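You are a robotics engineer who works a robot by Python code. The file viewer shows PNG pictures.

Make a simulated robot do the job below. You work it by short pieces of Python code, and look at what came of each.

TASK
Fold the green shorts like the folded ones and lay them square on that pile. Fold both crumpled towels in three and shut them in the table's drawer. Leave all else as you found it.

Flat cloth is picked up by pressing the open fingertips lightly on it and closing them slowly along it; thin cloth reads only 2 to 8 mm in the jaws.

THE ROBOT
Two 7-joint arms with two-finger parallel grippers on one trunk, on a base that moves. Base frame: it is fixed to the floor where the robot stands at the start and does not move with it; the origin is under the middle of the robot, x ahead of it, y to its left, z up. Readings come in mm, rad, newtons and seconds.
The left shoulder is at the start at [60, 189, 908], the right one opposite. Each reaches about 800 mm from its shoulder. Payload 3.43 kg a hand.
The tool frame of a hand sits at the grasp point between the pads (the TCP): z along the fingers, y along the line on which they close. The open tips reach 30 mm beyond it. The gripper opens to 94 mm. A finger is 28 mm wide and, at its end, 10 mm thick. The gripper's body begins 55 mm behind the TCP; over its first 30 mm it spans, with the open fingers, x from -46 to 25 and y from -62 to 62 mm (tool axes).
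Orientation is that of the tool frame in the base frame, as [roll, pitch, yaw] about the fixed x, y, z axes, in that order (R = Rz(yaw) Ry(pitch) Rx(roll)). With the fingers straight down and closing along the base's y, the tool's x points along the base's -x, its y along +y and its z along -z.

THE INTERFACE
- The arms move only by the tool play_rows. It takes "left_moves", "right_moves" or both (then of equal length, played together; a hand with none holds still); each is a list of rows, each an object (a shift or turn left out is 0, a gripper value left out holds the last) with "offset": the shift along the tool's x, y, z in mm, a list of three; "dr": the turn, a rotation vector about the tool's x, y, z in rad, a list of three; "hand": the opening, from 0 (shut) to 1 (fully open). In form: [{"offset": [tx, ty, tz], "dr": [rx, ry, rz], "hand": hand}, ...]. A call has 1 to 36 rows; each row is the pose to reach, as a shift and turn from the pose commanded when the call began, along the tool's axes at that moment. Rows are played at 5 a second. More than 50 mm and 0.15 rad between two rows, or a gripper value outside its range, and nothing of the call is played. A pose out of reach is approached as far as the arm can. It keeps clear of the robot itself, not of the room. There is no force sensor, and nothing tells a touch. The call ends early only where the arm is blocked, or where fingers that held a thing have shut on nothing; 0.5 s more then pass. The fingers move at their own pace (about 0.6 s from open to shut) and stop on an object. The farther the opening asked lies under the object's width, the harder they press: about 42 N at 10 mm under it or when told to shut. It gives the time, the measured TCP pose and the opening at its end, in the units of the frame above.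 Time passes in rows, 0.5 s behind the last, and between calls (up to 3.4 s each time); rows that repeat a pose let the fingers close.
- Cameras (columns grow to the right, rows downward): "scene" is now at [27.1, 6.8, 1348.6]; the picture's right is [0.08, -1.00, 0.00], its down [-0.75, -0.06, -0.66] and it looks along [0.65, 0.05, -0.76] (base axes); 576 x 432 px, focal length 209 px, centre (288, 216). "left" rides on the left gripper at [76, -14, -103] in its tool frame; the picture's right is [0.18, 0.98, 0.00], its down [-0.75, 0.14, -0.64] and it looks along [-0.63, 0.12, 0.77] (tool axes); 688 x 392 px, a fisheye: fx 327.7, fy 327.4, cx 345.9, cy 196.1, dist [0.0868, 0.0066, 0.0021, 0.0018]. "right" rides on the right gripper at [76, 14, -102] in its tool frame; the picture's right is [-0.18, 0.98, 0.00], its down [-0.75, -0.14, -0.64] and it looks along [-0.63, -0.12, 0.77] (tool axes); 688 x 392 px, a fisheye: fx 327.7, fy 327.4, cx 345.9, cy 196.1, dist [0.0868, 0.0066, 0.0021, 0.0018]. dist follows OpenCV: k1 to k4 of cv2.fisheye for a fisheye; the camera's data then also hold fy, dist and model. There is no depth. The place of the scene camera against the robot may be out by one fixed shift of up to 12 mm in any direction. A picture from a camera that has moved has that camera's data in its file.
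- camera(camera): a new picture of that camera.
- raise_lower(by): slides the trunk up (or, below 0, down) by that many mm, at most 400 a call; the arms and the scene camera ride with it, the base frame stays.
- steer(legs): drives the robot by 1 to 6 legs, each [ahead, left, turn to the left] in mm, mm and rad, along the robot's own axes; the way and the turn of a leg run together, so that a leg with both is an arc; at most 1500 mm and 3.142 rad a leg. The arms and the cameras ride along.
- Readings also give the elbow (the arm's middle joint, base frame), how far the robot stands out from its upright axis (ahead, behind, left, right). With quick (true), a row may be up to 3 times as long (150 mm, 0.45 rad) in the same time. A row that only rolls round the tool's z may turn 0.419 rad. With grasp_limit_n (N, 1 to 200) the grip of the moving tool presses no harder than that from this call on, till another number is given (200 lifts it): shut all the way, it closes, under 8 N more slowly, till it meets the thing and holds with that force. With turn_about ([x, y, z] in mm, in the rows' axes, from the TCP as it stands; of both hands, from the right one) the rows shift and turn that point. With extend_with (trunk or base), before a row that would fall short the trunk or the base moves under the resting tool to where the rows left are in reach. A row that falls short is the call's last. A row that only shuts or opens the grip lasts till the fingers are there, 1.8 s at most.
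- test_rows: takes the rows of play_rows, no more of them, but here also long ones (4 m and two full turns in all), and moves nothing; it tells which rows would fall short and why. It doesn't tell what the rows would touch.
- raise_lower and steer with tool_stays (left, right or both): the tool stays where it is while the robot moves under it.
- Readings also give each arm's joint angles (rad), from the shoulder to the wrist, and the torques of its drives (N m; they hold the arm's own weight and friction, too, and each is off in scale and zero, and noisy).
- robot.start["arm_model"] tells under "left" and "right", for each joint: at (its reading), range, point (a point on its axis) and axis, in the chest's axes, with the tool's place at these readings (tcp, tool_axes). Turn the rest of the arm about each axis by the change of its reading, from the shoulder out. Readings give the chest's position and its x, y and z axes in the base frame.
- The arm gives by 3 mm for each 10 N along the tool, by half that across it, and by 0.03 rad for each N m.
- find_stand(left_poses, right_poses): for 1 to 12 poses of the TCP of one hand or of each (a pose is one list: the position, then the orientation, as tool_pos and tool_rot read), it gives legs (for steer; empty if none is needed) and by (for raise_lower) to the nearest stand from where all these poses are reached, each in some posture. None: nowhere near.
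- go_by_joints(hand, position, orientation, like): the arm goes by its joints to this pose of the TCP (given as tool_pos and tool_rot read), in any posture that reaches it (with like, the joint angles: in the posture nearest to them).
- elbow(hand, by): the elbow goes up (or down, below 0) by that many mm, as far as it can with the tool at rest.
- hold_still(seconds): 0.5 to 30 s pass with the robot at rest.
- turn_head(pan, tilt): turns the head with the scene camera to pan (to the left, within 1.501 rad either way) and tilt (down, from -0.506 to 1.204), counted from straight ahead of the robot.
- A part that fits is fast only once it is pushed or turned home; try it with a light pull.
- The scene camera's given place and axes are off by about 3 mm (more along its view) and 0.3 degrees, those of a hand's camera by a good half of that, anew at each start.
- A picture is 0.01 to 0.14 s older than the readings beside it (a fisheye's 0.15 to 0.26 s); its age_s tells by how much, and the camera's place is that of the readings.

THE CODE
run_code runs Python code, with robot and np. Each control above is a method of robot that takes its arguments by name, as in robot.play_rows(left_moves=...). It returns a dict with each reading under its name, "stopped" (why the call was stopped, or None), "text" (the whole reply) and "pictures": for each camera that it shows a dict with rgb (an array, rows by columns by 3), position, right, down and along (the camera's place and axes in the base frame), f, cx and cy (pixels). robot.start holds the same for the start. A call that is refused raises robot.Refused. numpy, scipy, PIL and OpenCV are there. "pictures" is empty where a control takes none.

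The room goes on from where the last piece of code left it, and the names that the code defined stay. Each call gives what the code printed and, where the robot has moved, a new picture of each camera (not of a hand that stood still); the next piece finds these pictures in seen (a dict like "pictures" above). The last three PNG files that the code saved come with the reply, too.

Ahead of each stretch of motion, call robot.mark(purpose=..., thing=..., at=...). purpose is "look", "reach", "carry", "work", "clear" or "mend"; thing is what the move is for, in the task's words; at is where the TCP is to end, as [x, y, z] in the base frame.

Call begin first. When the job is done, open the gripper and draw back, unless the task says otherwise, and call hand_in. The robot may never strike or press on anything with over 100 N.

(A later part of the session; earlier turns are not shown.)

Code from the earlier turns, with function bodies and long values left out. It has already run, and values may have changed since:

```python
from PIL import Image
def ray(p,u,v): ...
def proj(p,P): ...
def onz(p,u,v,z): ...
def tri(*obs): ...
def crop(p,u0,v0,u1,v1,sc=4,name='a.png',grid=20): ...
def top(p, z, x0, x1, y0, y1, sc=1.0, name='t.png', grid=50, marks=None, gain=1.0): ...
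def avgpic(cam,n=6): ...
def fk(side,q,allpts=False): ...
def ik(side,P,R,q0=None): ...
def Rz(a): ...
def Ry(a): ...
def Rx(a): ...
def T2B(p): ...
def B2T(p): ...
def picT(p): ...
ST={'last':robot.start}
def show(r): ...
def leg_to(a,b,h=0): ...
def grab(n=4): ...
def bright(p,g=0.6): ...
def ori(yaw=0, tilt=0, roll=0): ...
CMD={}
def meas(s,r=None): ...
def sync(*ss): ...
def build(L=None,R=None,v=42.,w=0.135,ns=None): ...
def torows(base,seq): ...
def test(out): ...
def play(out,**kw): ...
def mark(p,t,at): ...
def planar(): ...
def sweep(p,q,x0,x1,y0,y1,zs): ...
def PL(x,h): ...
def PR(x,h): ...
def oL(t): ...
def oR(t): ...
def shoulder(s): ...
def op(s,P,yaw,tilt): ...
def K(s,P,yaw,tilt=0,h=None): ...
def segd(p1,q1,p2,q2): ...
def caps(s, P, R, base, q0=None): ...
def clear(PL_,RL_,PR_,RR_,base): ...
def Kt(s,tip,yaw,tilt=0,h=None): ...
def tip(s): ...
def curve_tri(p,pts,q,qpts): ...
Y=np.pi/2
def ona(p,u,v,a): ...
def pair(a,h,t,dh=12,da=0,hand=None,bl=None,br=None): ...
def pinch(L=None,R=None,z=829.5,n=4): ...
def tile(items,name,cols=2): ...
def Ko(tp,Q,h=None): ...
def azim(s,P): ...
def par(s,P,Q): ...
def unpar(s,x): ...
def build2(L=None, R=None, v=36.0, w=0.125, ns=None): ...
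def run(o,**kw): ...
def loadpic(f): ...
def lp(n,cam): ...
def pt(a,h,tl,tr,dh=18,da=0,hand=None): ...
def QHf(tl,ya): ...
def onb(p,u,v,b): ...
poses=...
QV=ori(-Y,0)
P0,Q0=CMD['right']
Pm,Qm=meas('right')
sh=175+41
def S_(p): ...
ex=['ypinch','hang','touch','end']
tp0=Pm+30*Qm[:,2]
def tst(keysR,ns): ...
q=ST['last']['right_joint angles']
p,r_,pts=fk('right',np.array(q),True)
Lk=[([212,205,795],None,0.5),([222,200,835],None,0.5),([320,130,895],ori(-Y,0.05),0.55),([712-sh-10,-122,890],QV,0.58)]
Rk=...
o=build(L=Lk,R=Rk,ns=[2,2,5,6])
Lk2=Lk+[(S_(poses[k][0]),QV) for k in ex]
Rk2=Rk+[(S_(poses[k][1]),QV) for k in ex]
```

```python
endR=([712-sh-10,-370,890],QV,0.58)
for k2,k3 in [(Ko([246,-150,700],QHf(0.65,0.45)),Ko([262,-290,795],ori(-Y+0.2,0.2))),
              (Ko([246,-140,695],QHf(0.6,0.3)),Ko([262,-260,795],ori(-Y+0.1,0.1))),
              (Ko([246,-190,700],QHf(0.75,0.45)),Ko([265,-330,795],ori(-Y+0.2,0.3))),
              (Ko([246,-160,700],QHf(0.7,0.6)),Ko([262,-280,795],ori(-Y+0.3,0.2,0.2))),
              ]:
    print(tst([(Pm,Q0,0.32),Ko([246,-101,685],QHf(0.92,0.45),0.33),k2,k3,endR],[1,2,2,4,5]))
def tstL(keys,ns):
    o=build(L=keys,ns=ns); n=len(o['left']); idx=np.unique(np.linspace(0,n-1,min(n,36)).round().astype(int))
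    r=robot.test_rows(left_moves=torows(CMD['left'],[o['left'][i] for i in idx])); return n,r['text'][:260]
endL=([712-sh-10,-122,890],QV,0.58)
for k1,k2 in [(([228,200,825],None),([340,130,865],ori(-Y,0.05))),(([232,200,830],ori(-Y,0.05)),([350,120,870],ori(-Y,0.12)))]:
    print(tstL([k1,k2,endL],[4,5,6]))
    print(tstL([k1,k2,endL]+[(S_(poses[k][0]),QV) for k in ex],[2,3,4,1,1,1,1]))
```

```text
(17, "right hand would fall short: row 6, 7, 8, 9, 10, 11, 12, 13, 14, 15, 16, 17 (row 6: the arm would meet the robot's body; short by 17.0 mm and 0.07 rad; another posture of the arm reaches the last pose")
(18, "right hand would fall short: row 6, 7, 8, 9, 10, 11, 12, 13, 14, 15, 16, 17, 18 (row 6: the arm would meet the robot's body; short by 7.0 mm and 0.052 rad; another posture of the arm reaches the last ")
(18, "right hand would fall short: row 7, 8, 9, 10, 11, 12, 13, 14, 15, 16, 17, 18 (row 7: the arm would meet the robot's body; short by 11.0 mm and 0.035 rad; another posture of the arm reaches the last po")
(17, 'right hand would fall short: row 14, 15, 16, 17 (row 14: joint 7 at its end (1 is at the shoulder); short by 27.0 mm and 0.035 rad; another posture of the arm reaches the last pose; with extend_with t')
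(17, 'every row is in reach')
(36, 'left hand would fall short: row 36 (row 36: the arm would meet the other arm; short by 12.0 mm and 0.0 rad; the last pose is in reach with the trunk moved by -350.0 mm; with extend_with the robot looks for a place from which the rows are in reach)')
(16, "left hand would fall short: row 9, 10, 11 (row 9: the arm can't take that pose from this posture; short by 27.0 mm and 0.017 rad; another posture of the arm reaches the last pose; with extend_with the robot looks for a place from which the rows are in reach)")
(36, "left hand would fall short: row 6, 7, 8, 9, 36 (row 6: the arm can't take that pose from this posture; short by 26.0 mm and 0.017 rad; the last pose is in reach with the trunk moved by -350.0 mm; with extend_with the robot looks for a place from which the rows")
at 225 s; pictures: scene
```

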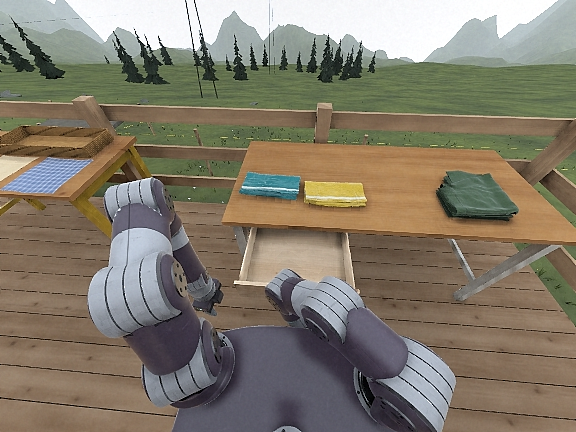

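```python
print(par('right',*Ko([262,-280,795],ori(-Y+0.3,0.2,0.2))[:2]), par('left',*CMD['left']))
Rk=[(Pm,Q0,0.32),Ko([246,-101,685],QHf(0.92,0.45),0.33),Ko([246,-160,700],QHf(0.7,0.6),0.36),([262,-280,795],-Y+0.25,0.22,0.0,0.45),([712-sh-10,-370,860],-Y,0,0,0.58)]
Lk=[([212,205,760],None,0,0,0.5),([214,204,770],None,0,0,0.5),([228,200,795],None,0,0,0.5),([340,130,835],-Y,0.03,0,0.55),([712-sh-10,-122,860],-Y,0,0,0.58)]
o=build2(L=Lk,R=Rk,ns=[2,2,2,4,6],v=42,w=0.135)
t=test(o)
for (Pl,Ql,_),(Pr,Qr,_) in zip(o['left'],o['right']):
    print((Pl+30*Ql[:,2]).round(0),(Pr+30*Qr[:,2]).round(0),Qr[:,2].round(2),clear(Pl,Ql,Pr,Qr,(-41,-81,0,1108))[0])
```

```text
[ 2.62000000e+02 -2.80000000e+02  7.95000000e+02 -1.27074863e+00
  1.93042627e-01  2.06717214e-01] [ 2.11828804e+02  2.05349563e+02  7.58500038e+02 -1.65559208e+00
  1.34828755e-03 -8.47742048e-04]
rows 21 right hand would fall short: row 8, 9, 10, 11, 12, 13, 14, 15, 16, 17, 18, 19, 20, 21 (row 8: the arm would meet the robot's body; short by 17.0 mm and 0.087 rad; another posture of the arm reaches the last pose; with extend_with the robot looks for a place from which the rows are in reach)
[212. 205. 759.] [273. -76. 678.] [ 0.76  0.43 -0.49] 132
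[212. 205. 760.] [273. -77. 679.] [ 0.76  0.43 -0.49] 135
[213. 205. 764.] [260. -85. 681.] [ 0.74  0.44 -0.51] 134
[214. 204. 770.] [ 246. -101.  685.] [ 0.72  0.43 -0.55] 141
[219. 203. 782.] [ 246. -129.  691.] [ 0.62  0.51 -0.59] 243
[228. 200. 795.] [ 246. -160.  700.] [ 0.53  0.56 -0.63] 254
[239. 196. 803.] [ 246. -182.  711.] [ 0.53  0.49 -0.69] 254
[253. 189. 810.] [ 247. -201.  724.] [ 0.51  0.39 -0.77] 254
[268. 181. 816.] [ 249. -220.  739.] [ 0.48  0.28 -0.83] 254
[286. 170. 821.] [ 252. -236.  754.] [ 0.42  0.17 -0.89] 254
[304. 158. 826.] [ 255. -252.  769.] [ 0.34  0.08 -0.93] 254
[322. 145. 831.] [ 258. -266.  783.] [ 0.27  0.02 -0.96] 254
[340. 130. 835.] [ 262. -280.  795.] [ 0.22 -0.01 -0.98] 254
[357. 112. 839.] [ 270. -293.  805.] [ 0.18 -0.02 -0.98] 254
[375.  90. 843.] [ 286. -306.  815.] [ 0.14 -0.02 -0.99] 254
[392.  63. 846.] [ 308. -319.  824.] [ 0.1  -0.02 -0.99] 248
[411.  32. 850.] [ 336. -331.  833.] [ 0.07 -0.01 -1.  ] 226
[429.  -2. 853.] [ 369. -342.  841.] [ 0.04 -0.01 -1.  ] 200
[448. -40. 856.] [ 406. -352.  848.] [ 0.02 -0.   -1.  ] 171
[467. -80. 858.] [ 445. -361.  854.] [ 0. -0. -1.] 138
[ 486. -122.  860.] [ 486. -370.  860.] [ 0.  0. -1.] 102
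at 225 s; pictures: scene
```

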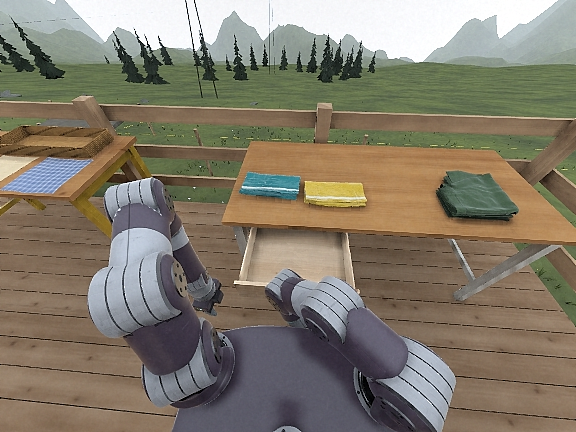

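```python
Rk=[(Pm,Q0,0.32),Ko([246,-101,685],QHf(0.92,0.45),0.33),Ko([246,-160,700],QHf(0.7,0.6),0.36),([260,-280,785],-Y+0.3,0.2,0.2,0.45),([320,-335,830],-Y+0.12,0.1,0.0,0.52),([712-sh-10,-370,860],-Y,0,0,0.58)]
Lk=[([212,205,760],None,0,0,0.5),([214,204,770],None,0,0,0.5),([228,200,795],None,0,0,0.5),([320,140,830],-Y,0.03,0,0.55),([400,40,848],-Y,0.02,0,0.56),([712-sh-10,-122,860],-Y,0,0,0.58)]
o=build2(L=Lk,R=Rk,ns=[2,2,2,4,3,5],v=42,w=0.135)
t=test(o)
for (Pl,Ql,_),(Pr,Qr,_) in zip(o['left'],o['right']):
    print((Pl+30*Ql[:,2]).round(0),(Pr+30*Qr[:,2]).round(0),Qr[:,2].round(2),clear(Pl,Ql,Pr,Qr,(-41,-81,0,1108))[0])
```

```text
rows 21 right hand would fall short: row 8, 9, 10, 11, 12, 13, 14, 15, 16, 17, 18, 19, 20, 21 (row 8: the arm would meet the robot's body; short by 17.0 mm and 0.087 rad; another posture of the arm reaches the last pose; with extend_with the robot looks for a place from which the rows are in reach)
[212. 205. 759.] [273. -76. 678.] [ 0.76  0.43 -0.49] 132
[212. 205. 760.] [273. -77. 679.] [ 0.76  0.43 -0.49] 135
[213. 205. 764.] [260. -85. 681.] [ 0.74  0.44 -0.51] 134
[214. 204. 770.] [ 246. -101.  685.] [ 0.72  0.43 -0.55] 141
[219. 203. 782.] [ 246. -129.  691.] [ 0.62  0.51 -0.59] 243
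[228. 200. 795.] [ 246. -160.  700.] [ 0.53  0.56 -0.63] 254
[239. 196. 803.] [ 246. -184.  711.] [ 0.52  0.49 -0.7 ] 254
[252. 188. 809.] [ 248. -206.  725.] [ 0.47  0.41 -0.78] 254
[268. 179. 815.] [ 250. -226.  740.] [ 0.4   0.33 -0.85] 254
[285. 167. 820.] [ 253. -246.  756.] [ 0.32  0.27 -0.91] 254
[302. 154. 825.] [ 256. -263.  771.] [ 0.25  0.23 -0.94] 254
[320. 140. 830.] [ 260. -280.  785.] [ 0.2   0.19 -0.96] 254
[339. 121. 835.] [ 268. -296.  798.] [ 0.18  0.14 -0.97] 254
[359.  97. 840.] [ 282. -311.  810.] [ 0.15  0.07 -0.99] 254
[380.  69. 844.] [ 300. -324.  821.] [ 0.12  0.   -0.99] 253
[400.  40. 848.] [ 320. -335.  830.] [ 0.1  -0.02 -1.  ] 237
[418.  11. 851.] [ 343. -344.  838.] [ 0.08 -0.02 -1.  ] 216
[436. -20. 854.] [ 372. -353.  845.] [ 0.06 -0.01 -1.  ] 192
[453. -52. 856.] [ 406. -360.  851.] [ 0.04 -0.01 -1.  ] 166
[470. -86. 858.] [ 444. -366.  856.] [ 0.02 -0.   -1.  ] 135
[ 486. -122.  860.] [ 486. -370.  860.] [ 0. -0. -1.] 102
at 225 s; pictures: scene
```

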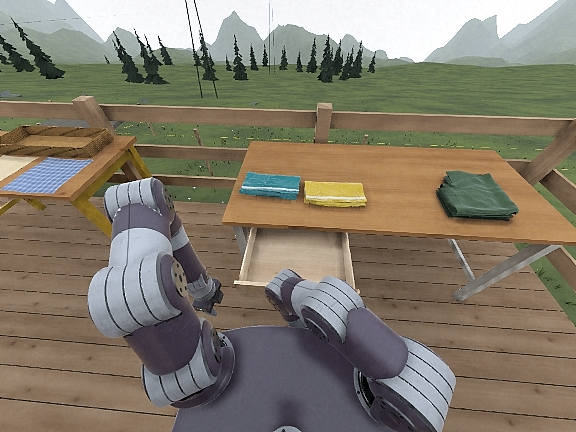

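```python
print(par('right',*Ko([246,-160,700],QHf(0.7,0.6))[:2]))
best=None
for k2,k3 in [(Ko([246,-160,695],QHf(0.62,0.6),0.36),([260,-280,780],-Y+0.3,0.12,0.2,0.45)),
              (Ko([248,-160,690],QHf(0.55,0.55),0.36),([260,-280,775],-Y+0.3,0.1,0.15,0.45)),
              (Ko([248,-175,690],QHf(0.6,0.6),0.36),([260,-300,770],-Y+0.3,0.12,0.15,0.45))]:
    Rk=[(Pm,Q0,0.32),Ko([246,-101,685],QHf(0.92,0.45),0.33),k2,k3,([320,-340,830],-Y+0.12,0.06,0.0,0.52),([712-sh-10,-370,860],-Y,0,0,0.58)]
    o=build2(L=Lk,R=Rk,ns=[2,2,2,4,3,5],v=42,w=0.135)
    t=test(o)
    if 'every row' in t['text'] and best is None: best=o
if best:
    o=best
    for (Pl,Ql,_),(Pr,Qr,h) in zip(o['left'],o['right']):
        # foremost body/finger points of right hand
        pts=[Pr+Qr@np.array([x,y,z]) for x in(-46,25) for y in(-62,62) for z in(-55,-85)]+[Pr+Qr@np.array([x,y*(h*47+10),30]) for x in(-14,14) for y in(-1,1)]
        low=[p for p in pts if p[2]<775]
        print((Pl+30*Ql[:,2]).round(0),(Pr+30*Qr[:,2]).round(0),Qr[:,2].round(2),'max a below rim',round(max(p[0] for p in low)) if low else None)
```

```text
[ 2.46000000e+02 -1.60000000e+02  7.00000000e+02 -1.47199400e+00
  8.55374870e-01  2.75210176e-01]
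rows 23 right hand would fall short: row 18, 19, 20, 21, 22, 23 (row 18: the arm can't take that pose from this posture; short by 12.0 mm and 0.017 rad; another posture of the arm reaches the last pose; with extend_with the robot looks for a place from which the rows are in reach)
rows 23 right hand would fall short: row 18, 19, 20, 21, 22, 23 (row 18: the arm can't take that pose from this posture; short by 12.0 mm and 0.017 rad; another posture of the arm reaches the last pose; with extend_with the robot looks for a place from which the rows are in reach)
rows 23 every row is in reach
[212. 205. 759.] [273. -76. 678.] [ 0.76  0.43 -0.49] max a below rim 287
[212. 205. 760.] [273. -77. 679.] [ 0.76  0.43 -0.49] max a below rim 292
[213. 205. 764.] [260. -86. 682.] [ 0.74  0.44 -0.51] max a below rim 279
[214. 204. 770.] [ 246. -101.  685.] [ 0.72  0.43 -0.55] max a below rim 266
[216. 203. 776.] [ 246. -117.  686.] [ 0.67  0.46 -0.58] max a below rim 268
[219. 203. 782.] [ 247. -135.  687.] [ 0.59  0.52 -0.62] max a below rim 271
[223. 201. 789.] [ 247. -155.  688.] [ 0.5   0.57 -0.65] max a below rim 273
[228. 200. 795.] [ 248. -175.  690.] [ 0.47  0.56 -0.68] max a below rim 275
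[236. 196. 801.] [ 249. -196.  695.] [ 0.45  0.5  -0.74] max a below rim 276
[249. 189. 807.] [ 250. -219.  706.] [ 0.41  0.41 -0.82] max a below rim 279
[265. 180. 813.] [ 252. -242.  721.] [ 0.34  0.32 -0.89] max a below rim 282
[283. 168. 819.] [ 254. -265.  738.] [ 0.26  0.24 -0.94] max a below rim 285
[302. 154. 825.] [ 257. -284.  755.] [ 0.18  0.18 -0.97] max a below rim 289
[320. 140. 830.] [ 260. -300.  770.] [ 0.14  0.13 -0.98] max a below rim 294
[339. 121. 835.] [ 268. -312.  786.] [ 0.11  0.09 -0.99] max a below rim None
[359.  97. 840.] [ 282. -323.  803.] [ 0.09  0.04 -0.99] max a below rim None
[380.  69. 844.] [ 300. -332.  818.] [ 0.07  0.   -1.  ] max a below rim None
[400.  40. 848.] [ 320. -340.  830.] [ 0.06 -0.01 -1.  ] max a below rim None
[418.  11. 851.] [ 343. -347.  839.] [ 0.05 -0.01 -1.  ] max a below rim None
[436. -20. 854.] [ 372. -354.  846.] [ 0.03 -0.01 -1.  ] max a below rim None
[453. -52. 856.] [ 406. -360.  853.] [ 0.02 -0.   -1.  ] max a below rim None
[470. -86. 858.] [ 444. -366.  858.] [ 0.01 -0.   -1.  ] max a below rim None
[ 486. -122.  860.] [ 486. -370.  860.] [-0.  0. -1.] max a below rim None
at 225 s; pictures: scene
```

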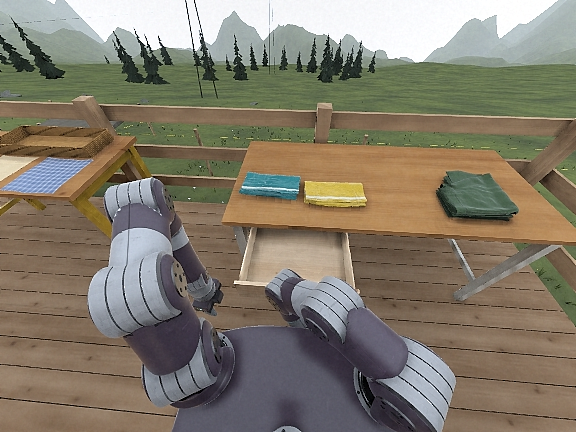

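```python
Rk=[(Pm,Q0,0.32),Ko([246,-101,685],QHf(0.92,0.45),0.33),Ko([248,-175,690],QHf(0.6,0.6),0.36),([256,-300,772],-Y+0.3,0.12,0.15,0.42),([320,-340,830],-Y+0.12,0.06,0.0,0.52),([712-sh-10,-370,860],-Y,0,0,0.58)]
o2=build2(L=Lk,R=Rk,ns=[3,2,2,4,3,5],v=42,w=0.135)
if 'every row' not in test(o2)['text']: o2=best
mark('clear','drawer',[486,-370,890])
r=play(o2,grasp_limit_n=200)
if not r['stopped']:
    mark('reach','yellow towel',[702,-370,890])
    r=robot.steer(legs=[leg_to(175,-84,0)]); show(r); sync()
```

```text
rows 24 right hand would fall short: row 19, 20, 21, 22, 23, 24 (row 19: the arm can't take that pose from this posture; short by 11.0 mm and 0.017 rad; another posture of the arm reaches the last pose; with extend_with the robot looks for a place from which the rows are in reach)
left at [ 486.6 -121.9  889.4] err [ 0.6  0.1 -0.6] rerr [ 0.005 -0.002 -0.001] gap 53.2 tq [-0.94, -17.17, -10.28, -3.98, 0.24, 0.18, 0.03] q [-0.454, 1.089, -0.133, 1.332, -0.007, 0.852, -1.112]
right at [ 486.3 -370.6  888.4] err [ 0.3 -0.6 -1.6] rerr [ 0.007  0.002 -0.003] gap 52.8 tq [-0.07, -13.86, -8.9, -4.11, -0.1, 0.01, -0.08] q [0.208, 0.99, -0.152, 1.597, 0.009, 0.707, 1.358]
t 231.4 rows 23 chest 1110.4
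left T [ 699.8 -124.3  888.6] rot [3.141, -0.005, 1.737] gap 53.2 q [-0.454, 1.089, -0.133, 1.33, -0.007, 0.853, -1.112]
right T [ 699.9 -373.3  887.5] rot [-3.14, -0.007, 1.735] gap 52.8 q [0.208, 0.991, -0.152, 1.595, 0.009, 0.709, 1.358]
t 233.5 base T [169.7 -86. ] -0.005 chest z 1110.3 stopped None
at 234 s; pictures: scene, right, left
```

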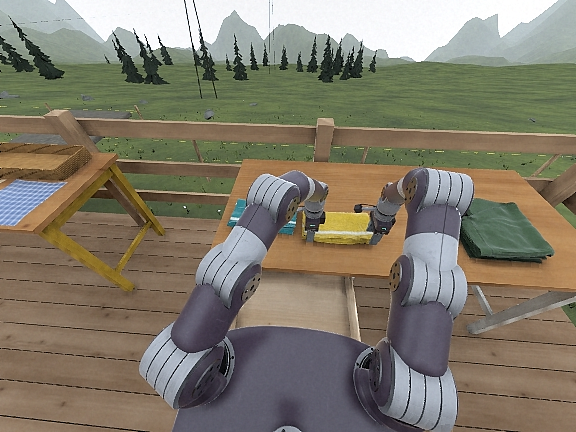

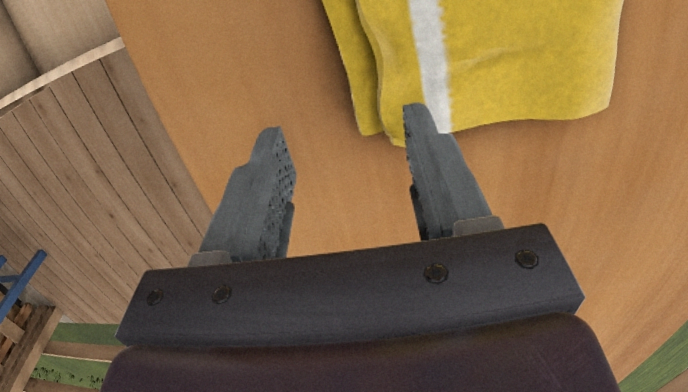

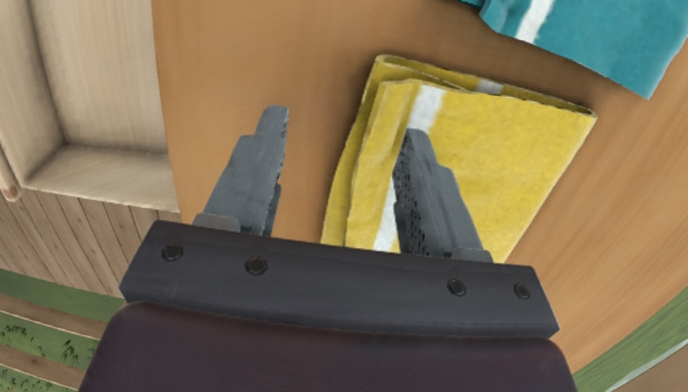

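```python
S,L,R=grab(4)
top(L,808,660,900,-240,-60,4,'a.png',20)
top(R,808,660,900,-440,-260,4,'b.png',20)
crop(L,0,0,344,260,3,'c.png',20)
```

```text
at 234 s; pictures: a.png, b.png, c.png
```

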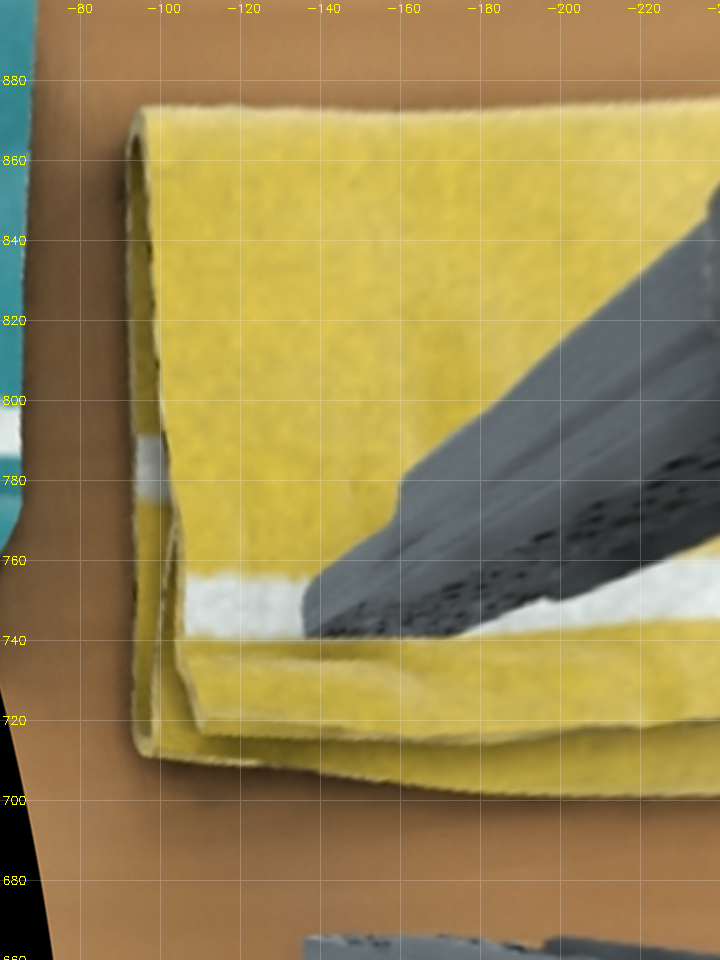

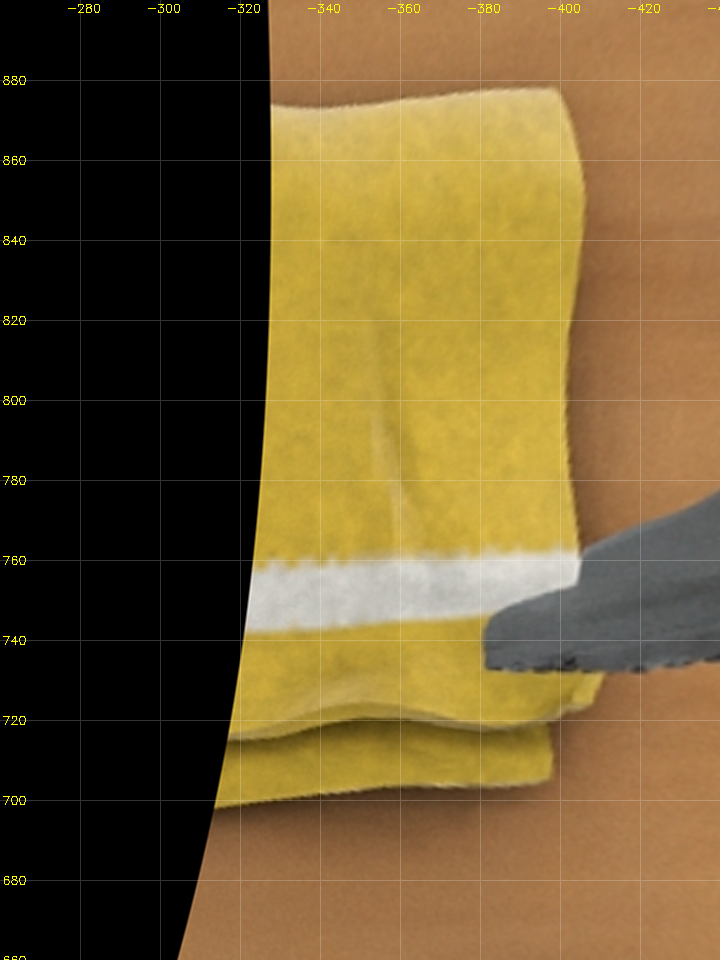

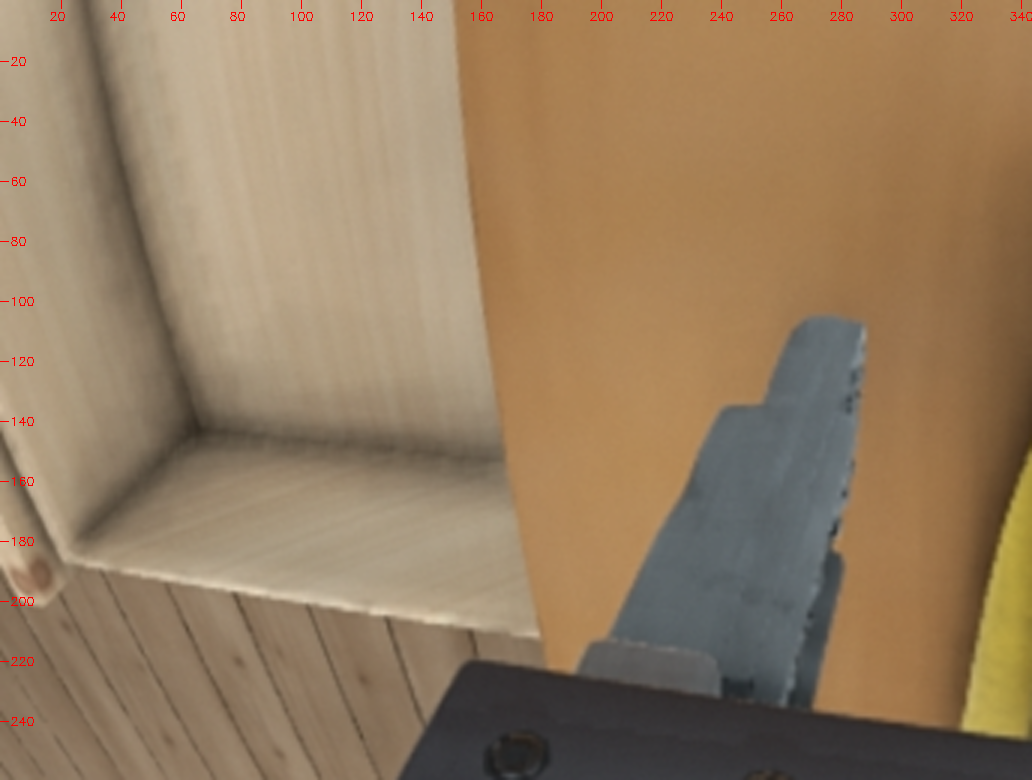

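```python
print('drawer corner floor',onz(L,66,143,649).round(0),'top',onz(L,24,182,749).round(0),'table edge',onz(L,157,50,800.5).round(0),onz(L,175,190,800.5).round(0))
print('R: table edge',onz(R,122,40,800.5).round(0),onz(R,195,180,800.5).round(0))
Qp=ori(-Y,0.08)
mark('reach','yellow towel',[728,-374,832])
o=build(L=[Ko([732,-123,825],Qp,0.6),Ko([732.5,-123,801.8],Qp,0.6)],R=[Ko([728,-374,825],Qp,0.62),Ko([728.5,-374,801.8],Qp,0.62)],ns=[3,3])
r=run(o)
S,L,R=grab(2)
crop(L,200,20,560,260,3,'a.png',0); crop(R,170,20,530,260,3,'b.png',0)
```

```text
drawer corner floor [ 327. -304.  649.] top [ 338. -296.  749.] table edge [ 580. -111.  800.] [ 579. -223.  800.]
R: table edge [ 572. -303.  800.] [ 575. -414.  800.]
rows 6 every row is in reach
left at [ 729.6 -123.2  835.5] err [-0.5 -0.2  3.8] rerr [-0.005 -0.006 -0.002] gap 56.0 tq [-0.81, -15.19, -8.62, -2.94, 0.16, 0.07, 0.04] q [-0.436, 1.237, -0.112, 1.197, -0.047, 0.738, -1.1]
right at [ 726.  -373.7  834.5] err [-0.1  0.3  2.8] rerr [-0.005 -0.004 -0.001] gap 57.0 tq [-0.5, -11.9, -7.14, -2.8, -0.07, 0.12, -0.04] q [0.201, 1.126, -0.12, 1.491, 0.023, 0.562, 1.353]
t 235.1 rows 6 chest 1110.7
at 235 s; pictures: scene, right, left, a.png, b.png
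```

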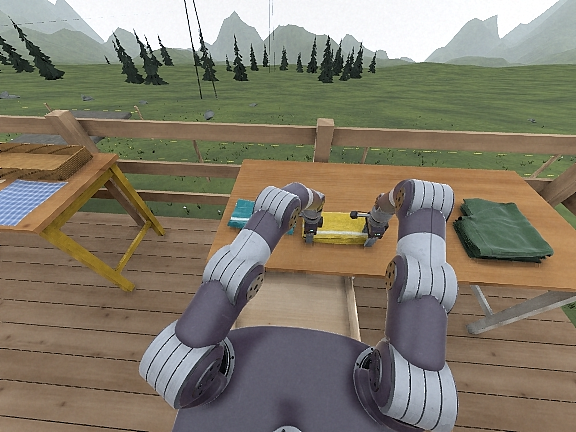

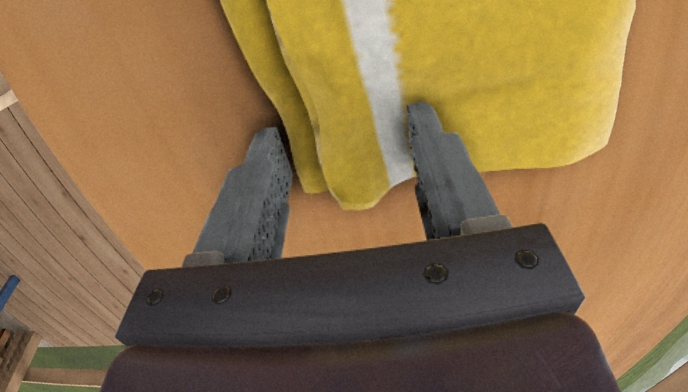

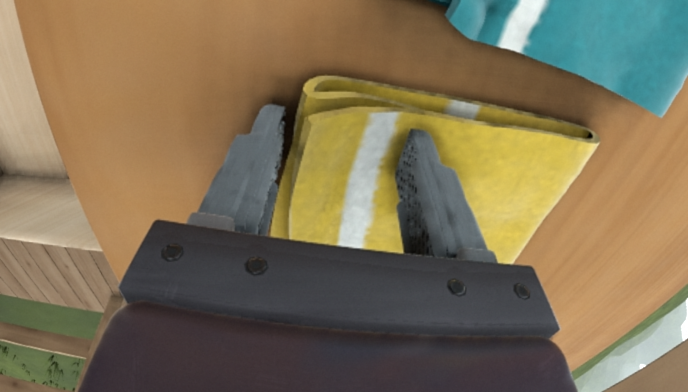

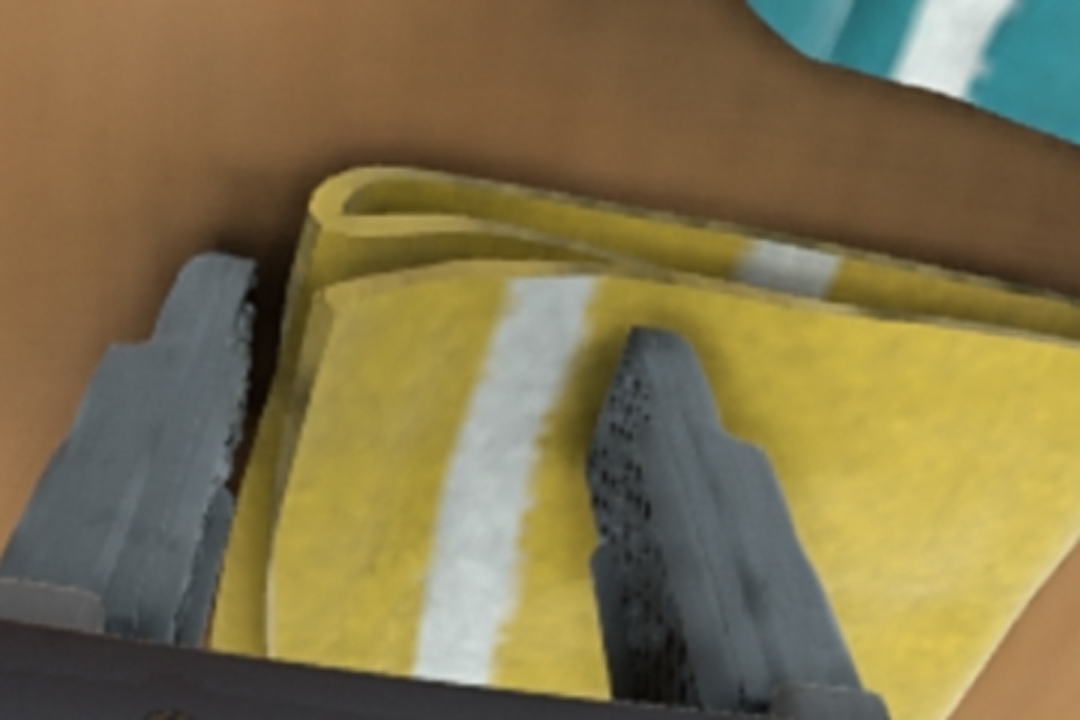

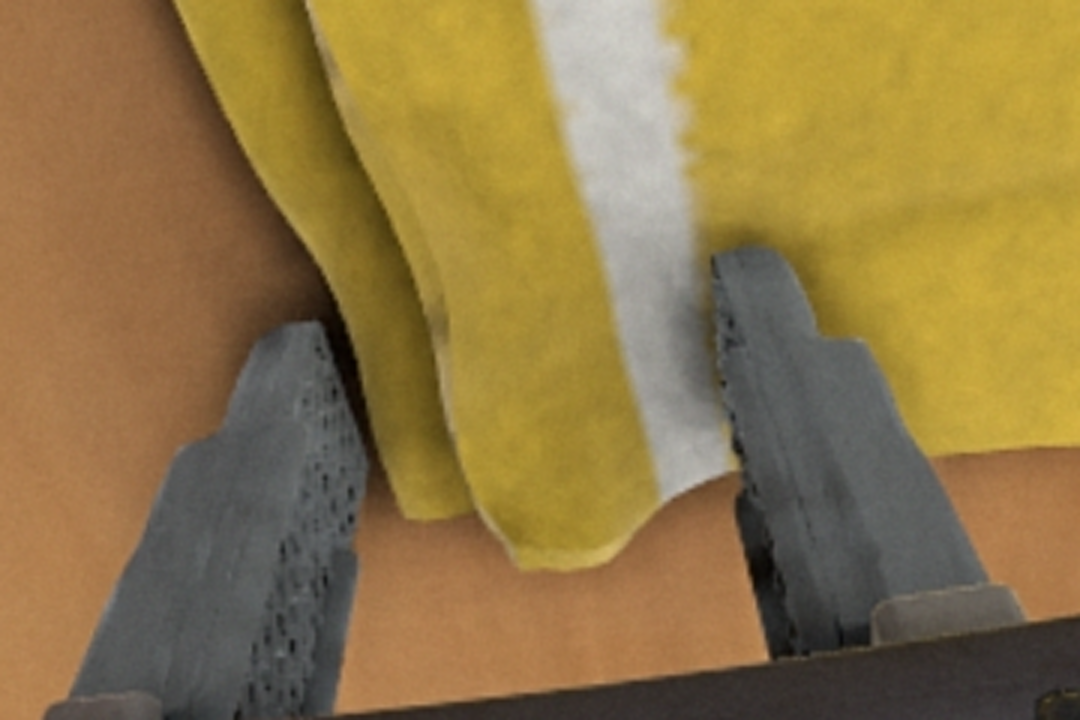

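```python
PL=CMD['left'][0]; PR=CMD['right'][0]
o=build(L=[(PL+[0,0,0.3],None,0.0),(None,None,0.0)],R=[(PR+[0,0,-0.3],None,0.0),(None,None,0.0)],ns=[4,1])
r=play(o)
S,L,R=grab(2)
crop(L,200,20,560,260,3,'a.png',0); crop(R,170,20,530,260,3,'b.png',0)
```

```text
left at [ 730.1 -123.4  836.6] err [ 0.  -0.4  4.6] rerr [-0.002 -0.013 -0.001] gap 9.1 tq [-1.02, -13.62, -7.05, -1.64, 0.32, 0.48, 0.08] q [-0.438, 1.234, -0.11, 1.197, -0.056, 0.735, -1.091]
right at [ 726.4 -373.7  836.8] err [0.3 0.3 5.4] rerr [-0.007 -0.01   0.   ] gap 11.5 tq [-0.05, -9.86, -5.64, -1.89, -0.14, 0.22, -0.09] q [0.201, 1.119, -0.119, 1.492, 0.023, 0.559, 1.351]
t 238.1 rows 5 chest 1110.3
at 239 s; pictures: scene, right, left, a.png, b.png
```

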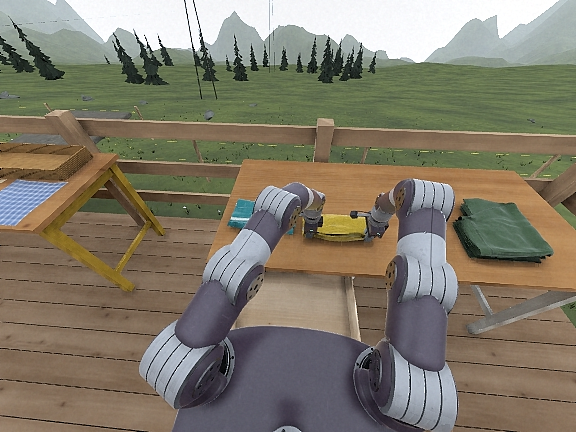

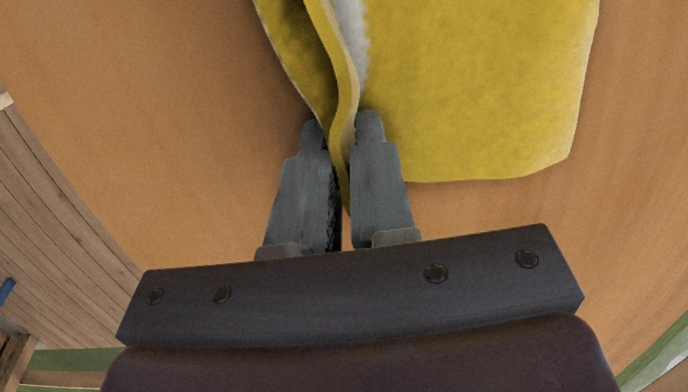

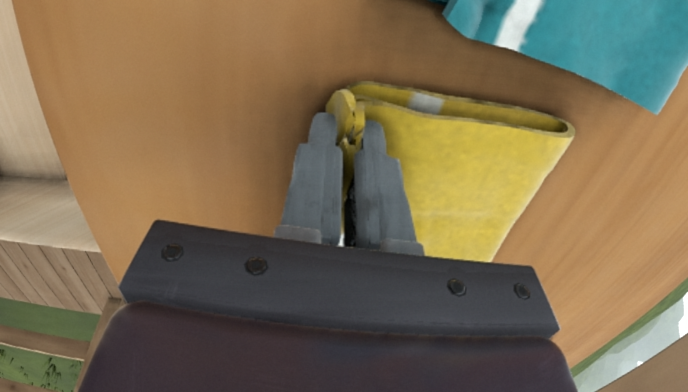

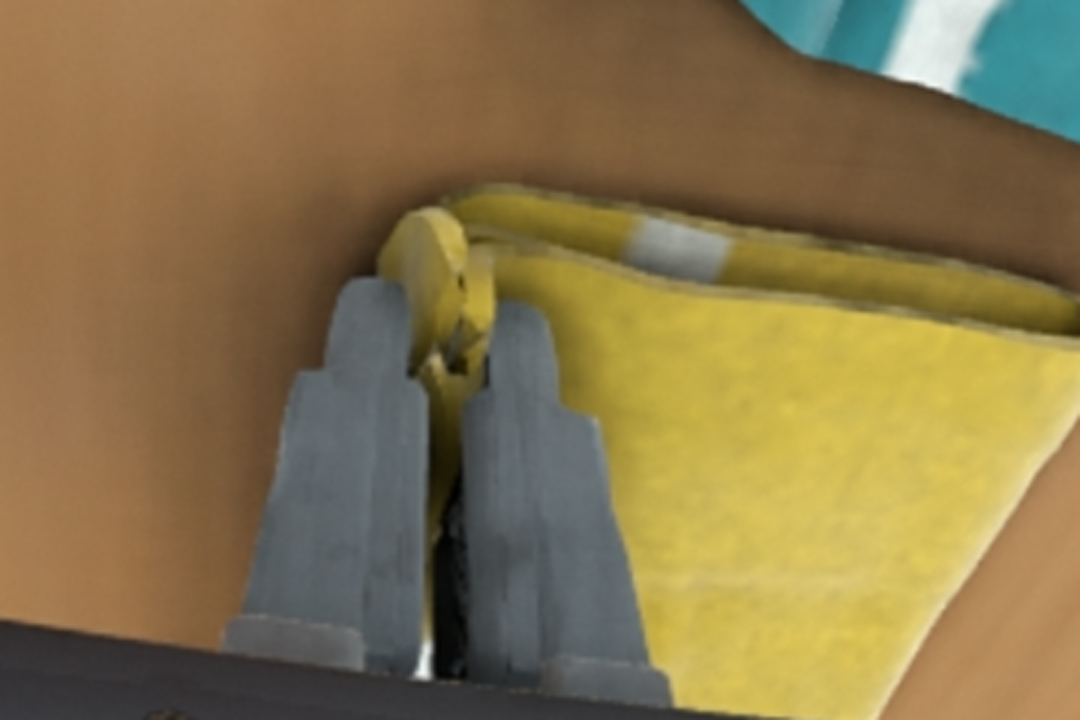

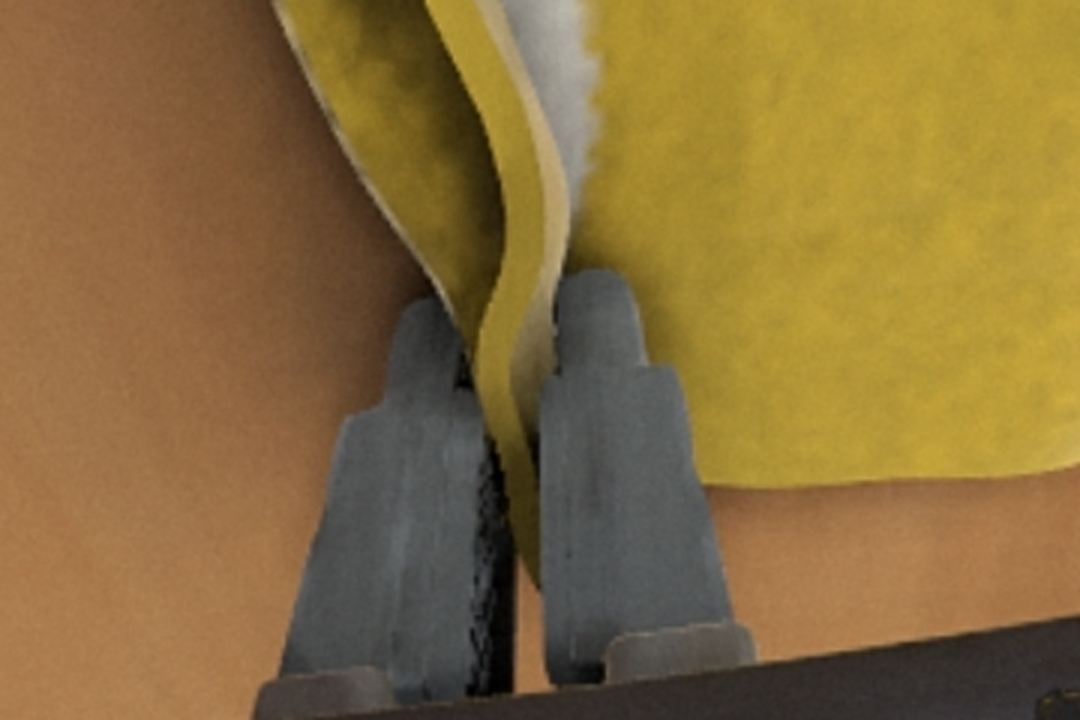

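```python
print('far edge L',onz(L,573,128,808).round(0),'R',onz(R,590,60,808).round(0))
mark('carry','yellow towel',[556,-215,970])
Qh=ori(-Y,0.05)
o=build(L=[Ko([729,-123,835],Qp),Ko([690,-112,915],Qp),Ko([610,-40,942],Qh),Ko([556,35,940],Qh)],
        R=[Ko([726,-374,835],Qp),Ko([688,-363,915],Qp),Ko([610,-291,942],Qh),Ko([556,-216,940],Qh)],ns=[2,3,4,4],v=36)
r=run(o)
S,L,R=grab(3)
crop(S,200,150,400,340,5,'a.png',20)
Image.fromarray(L['rgb']).resize((1376,784)).save('b.png'); Image.fromarray(R['rgb']).resize((1376,784)).save('c.png')
```

```text
far edge L [853. -94. 808.] R [ 855. -351.  808.]
rows 13 every row is in reach
left at [552.2  35.3 970.5] err [-2.3  0.3  0.5] rerr [ 0.003 -0.005 -0.003] gap 8.8 tq [-0.98, -10.22, -7.3, -2.63, 0.24, 0.09, 0.06] q [-0.216, 0.342, 0.073, 2.194, -0.031, 0.478, -1.328]
right at [ 553.  -214.5  971.2] err [-1.5  1.5  1.2] rerr [-0.004 -0.005  0.   ] gap 10.5 tq [-0.01, -8.24, -6.82, -3.76, -0.17, 0.02, -0.09] q [-0.195, 0.384, -0.01, 2.241, -0.03, 0.475, 1.789]
t 242.8 rows 13 chest 1110.2
at 244 s; pictures: scene, right, left, a.png, b.png, c.png
```

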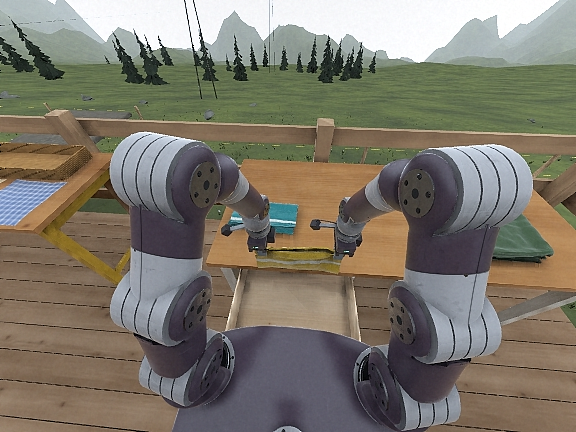

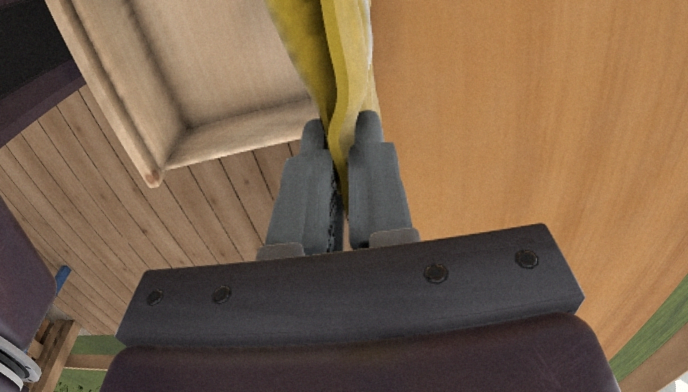

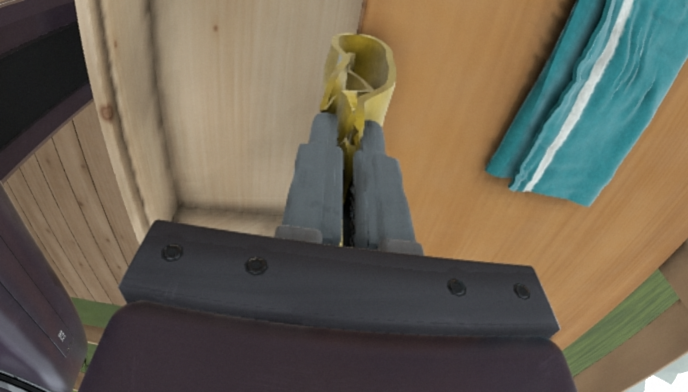

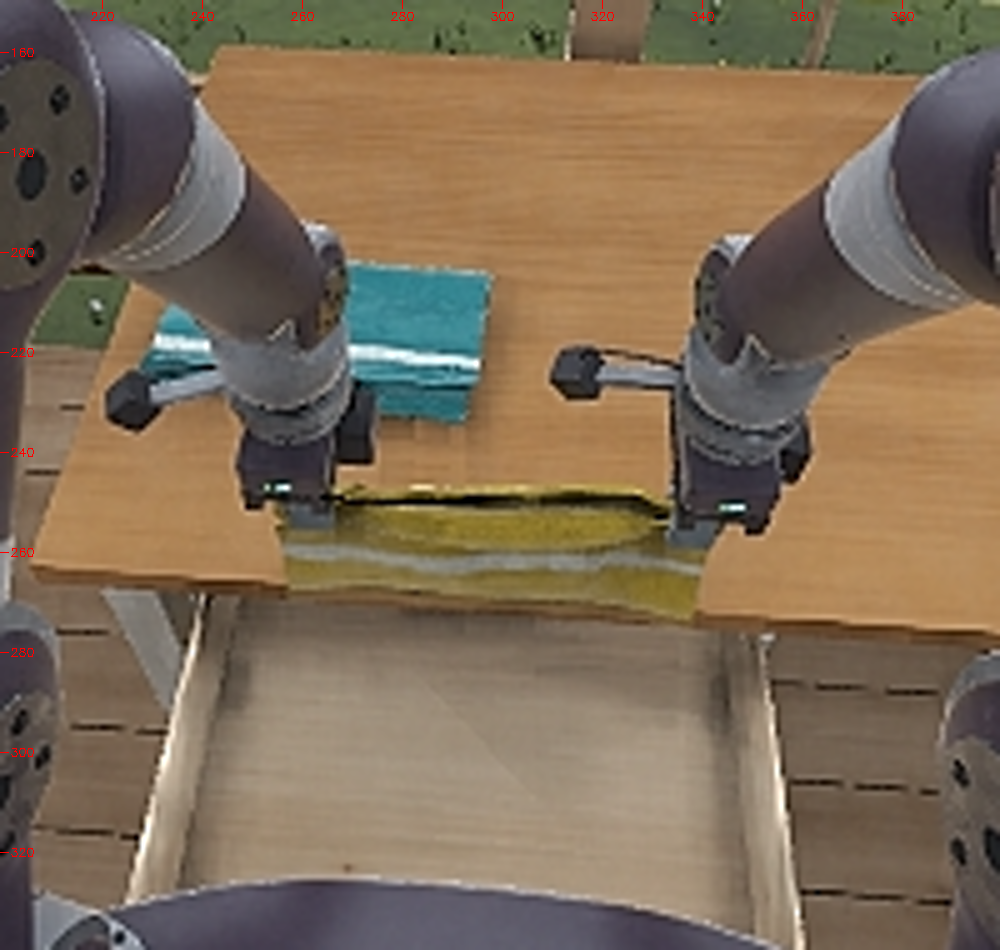

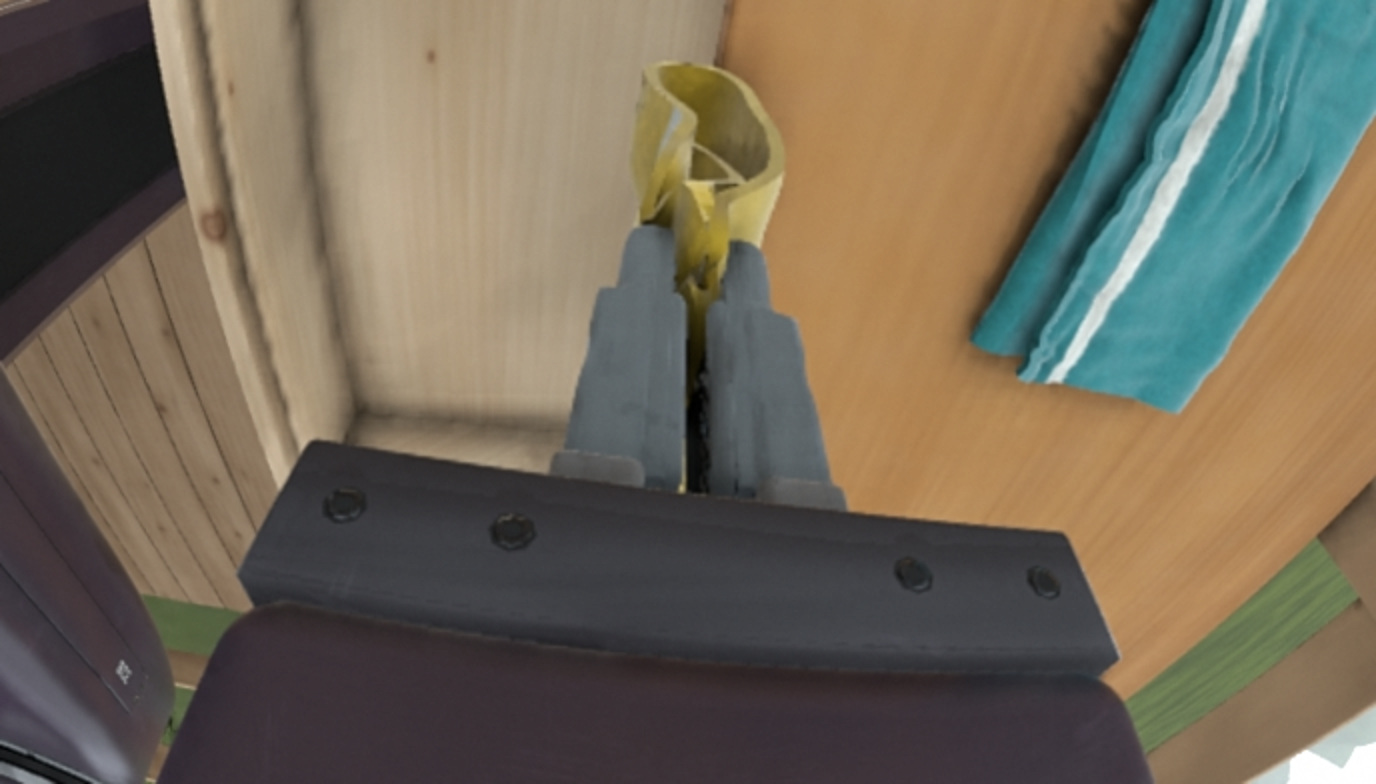

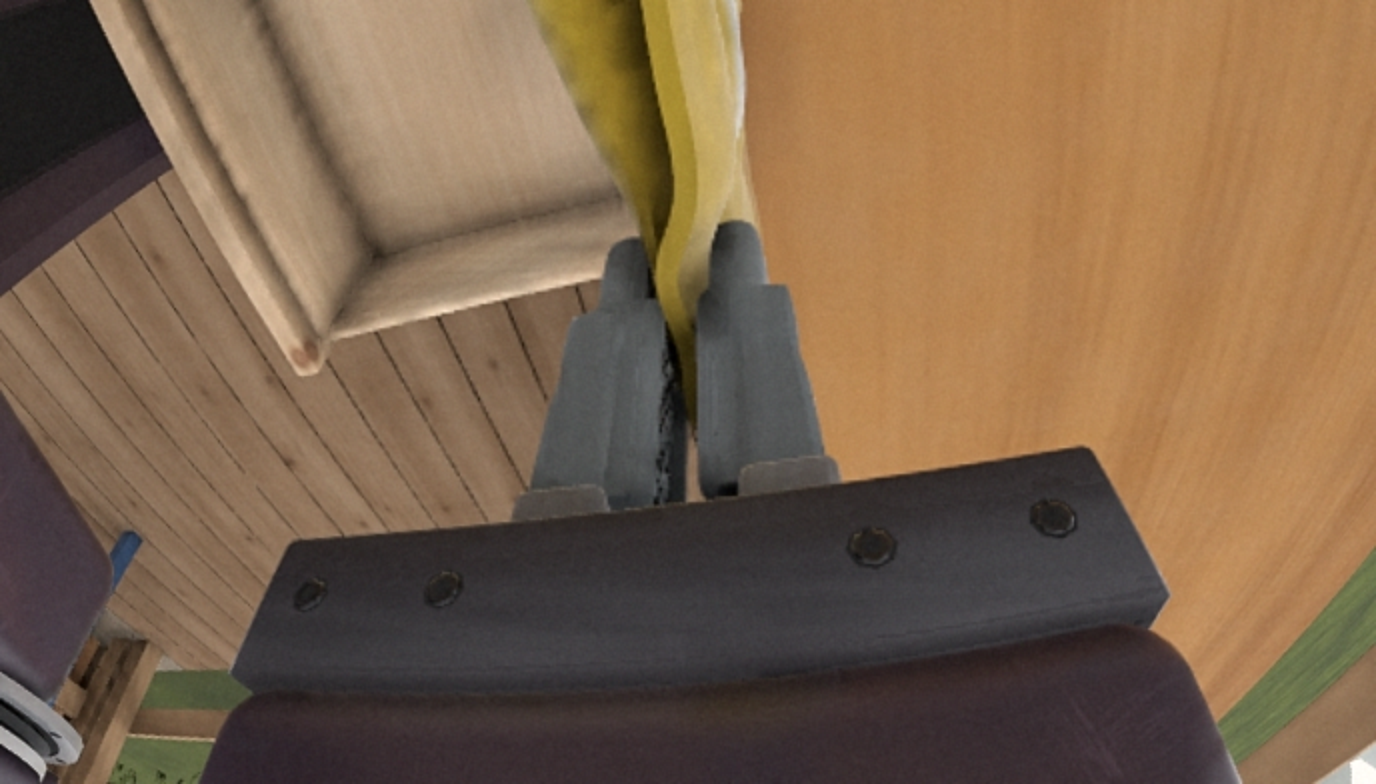

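```python
crop(L,290,10,430,170,7,'a.png',10)
crop(R,120,80,260,200,8,'b.png',10)
crop(L,110,150,250,240,8,'c.png',10)
for uv in[(335,31),(360,35),(390,72),(318,70),(346,72)]: print(uv,onb(L,*uv,62).round(0))
print('scene tail',ona(S,257,267,570).round(0),ona(S,338,273,565).round(0))
print('table edge L',onz(L,365,10,800.5).round(0))
```

```text
(335, 31) [547.  62. 833.]
(360, 35) [565.  62. 832.]
(390, 72) [574.  62. 909.]
(318, 70) [537.  62. 924.]
(346, 72) [550.  62. 921.]
scene tail [570.  70. 809.] [ 565. -241.  816.]
table edge L [569.  76. 800.]
at 244 s; pictures: a.png, b.png, c.png
```

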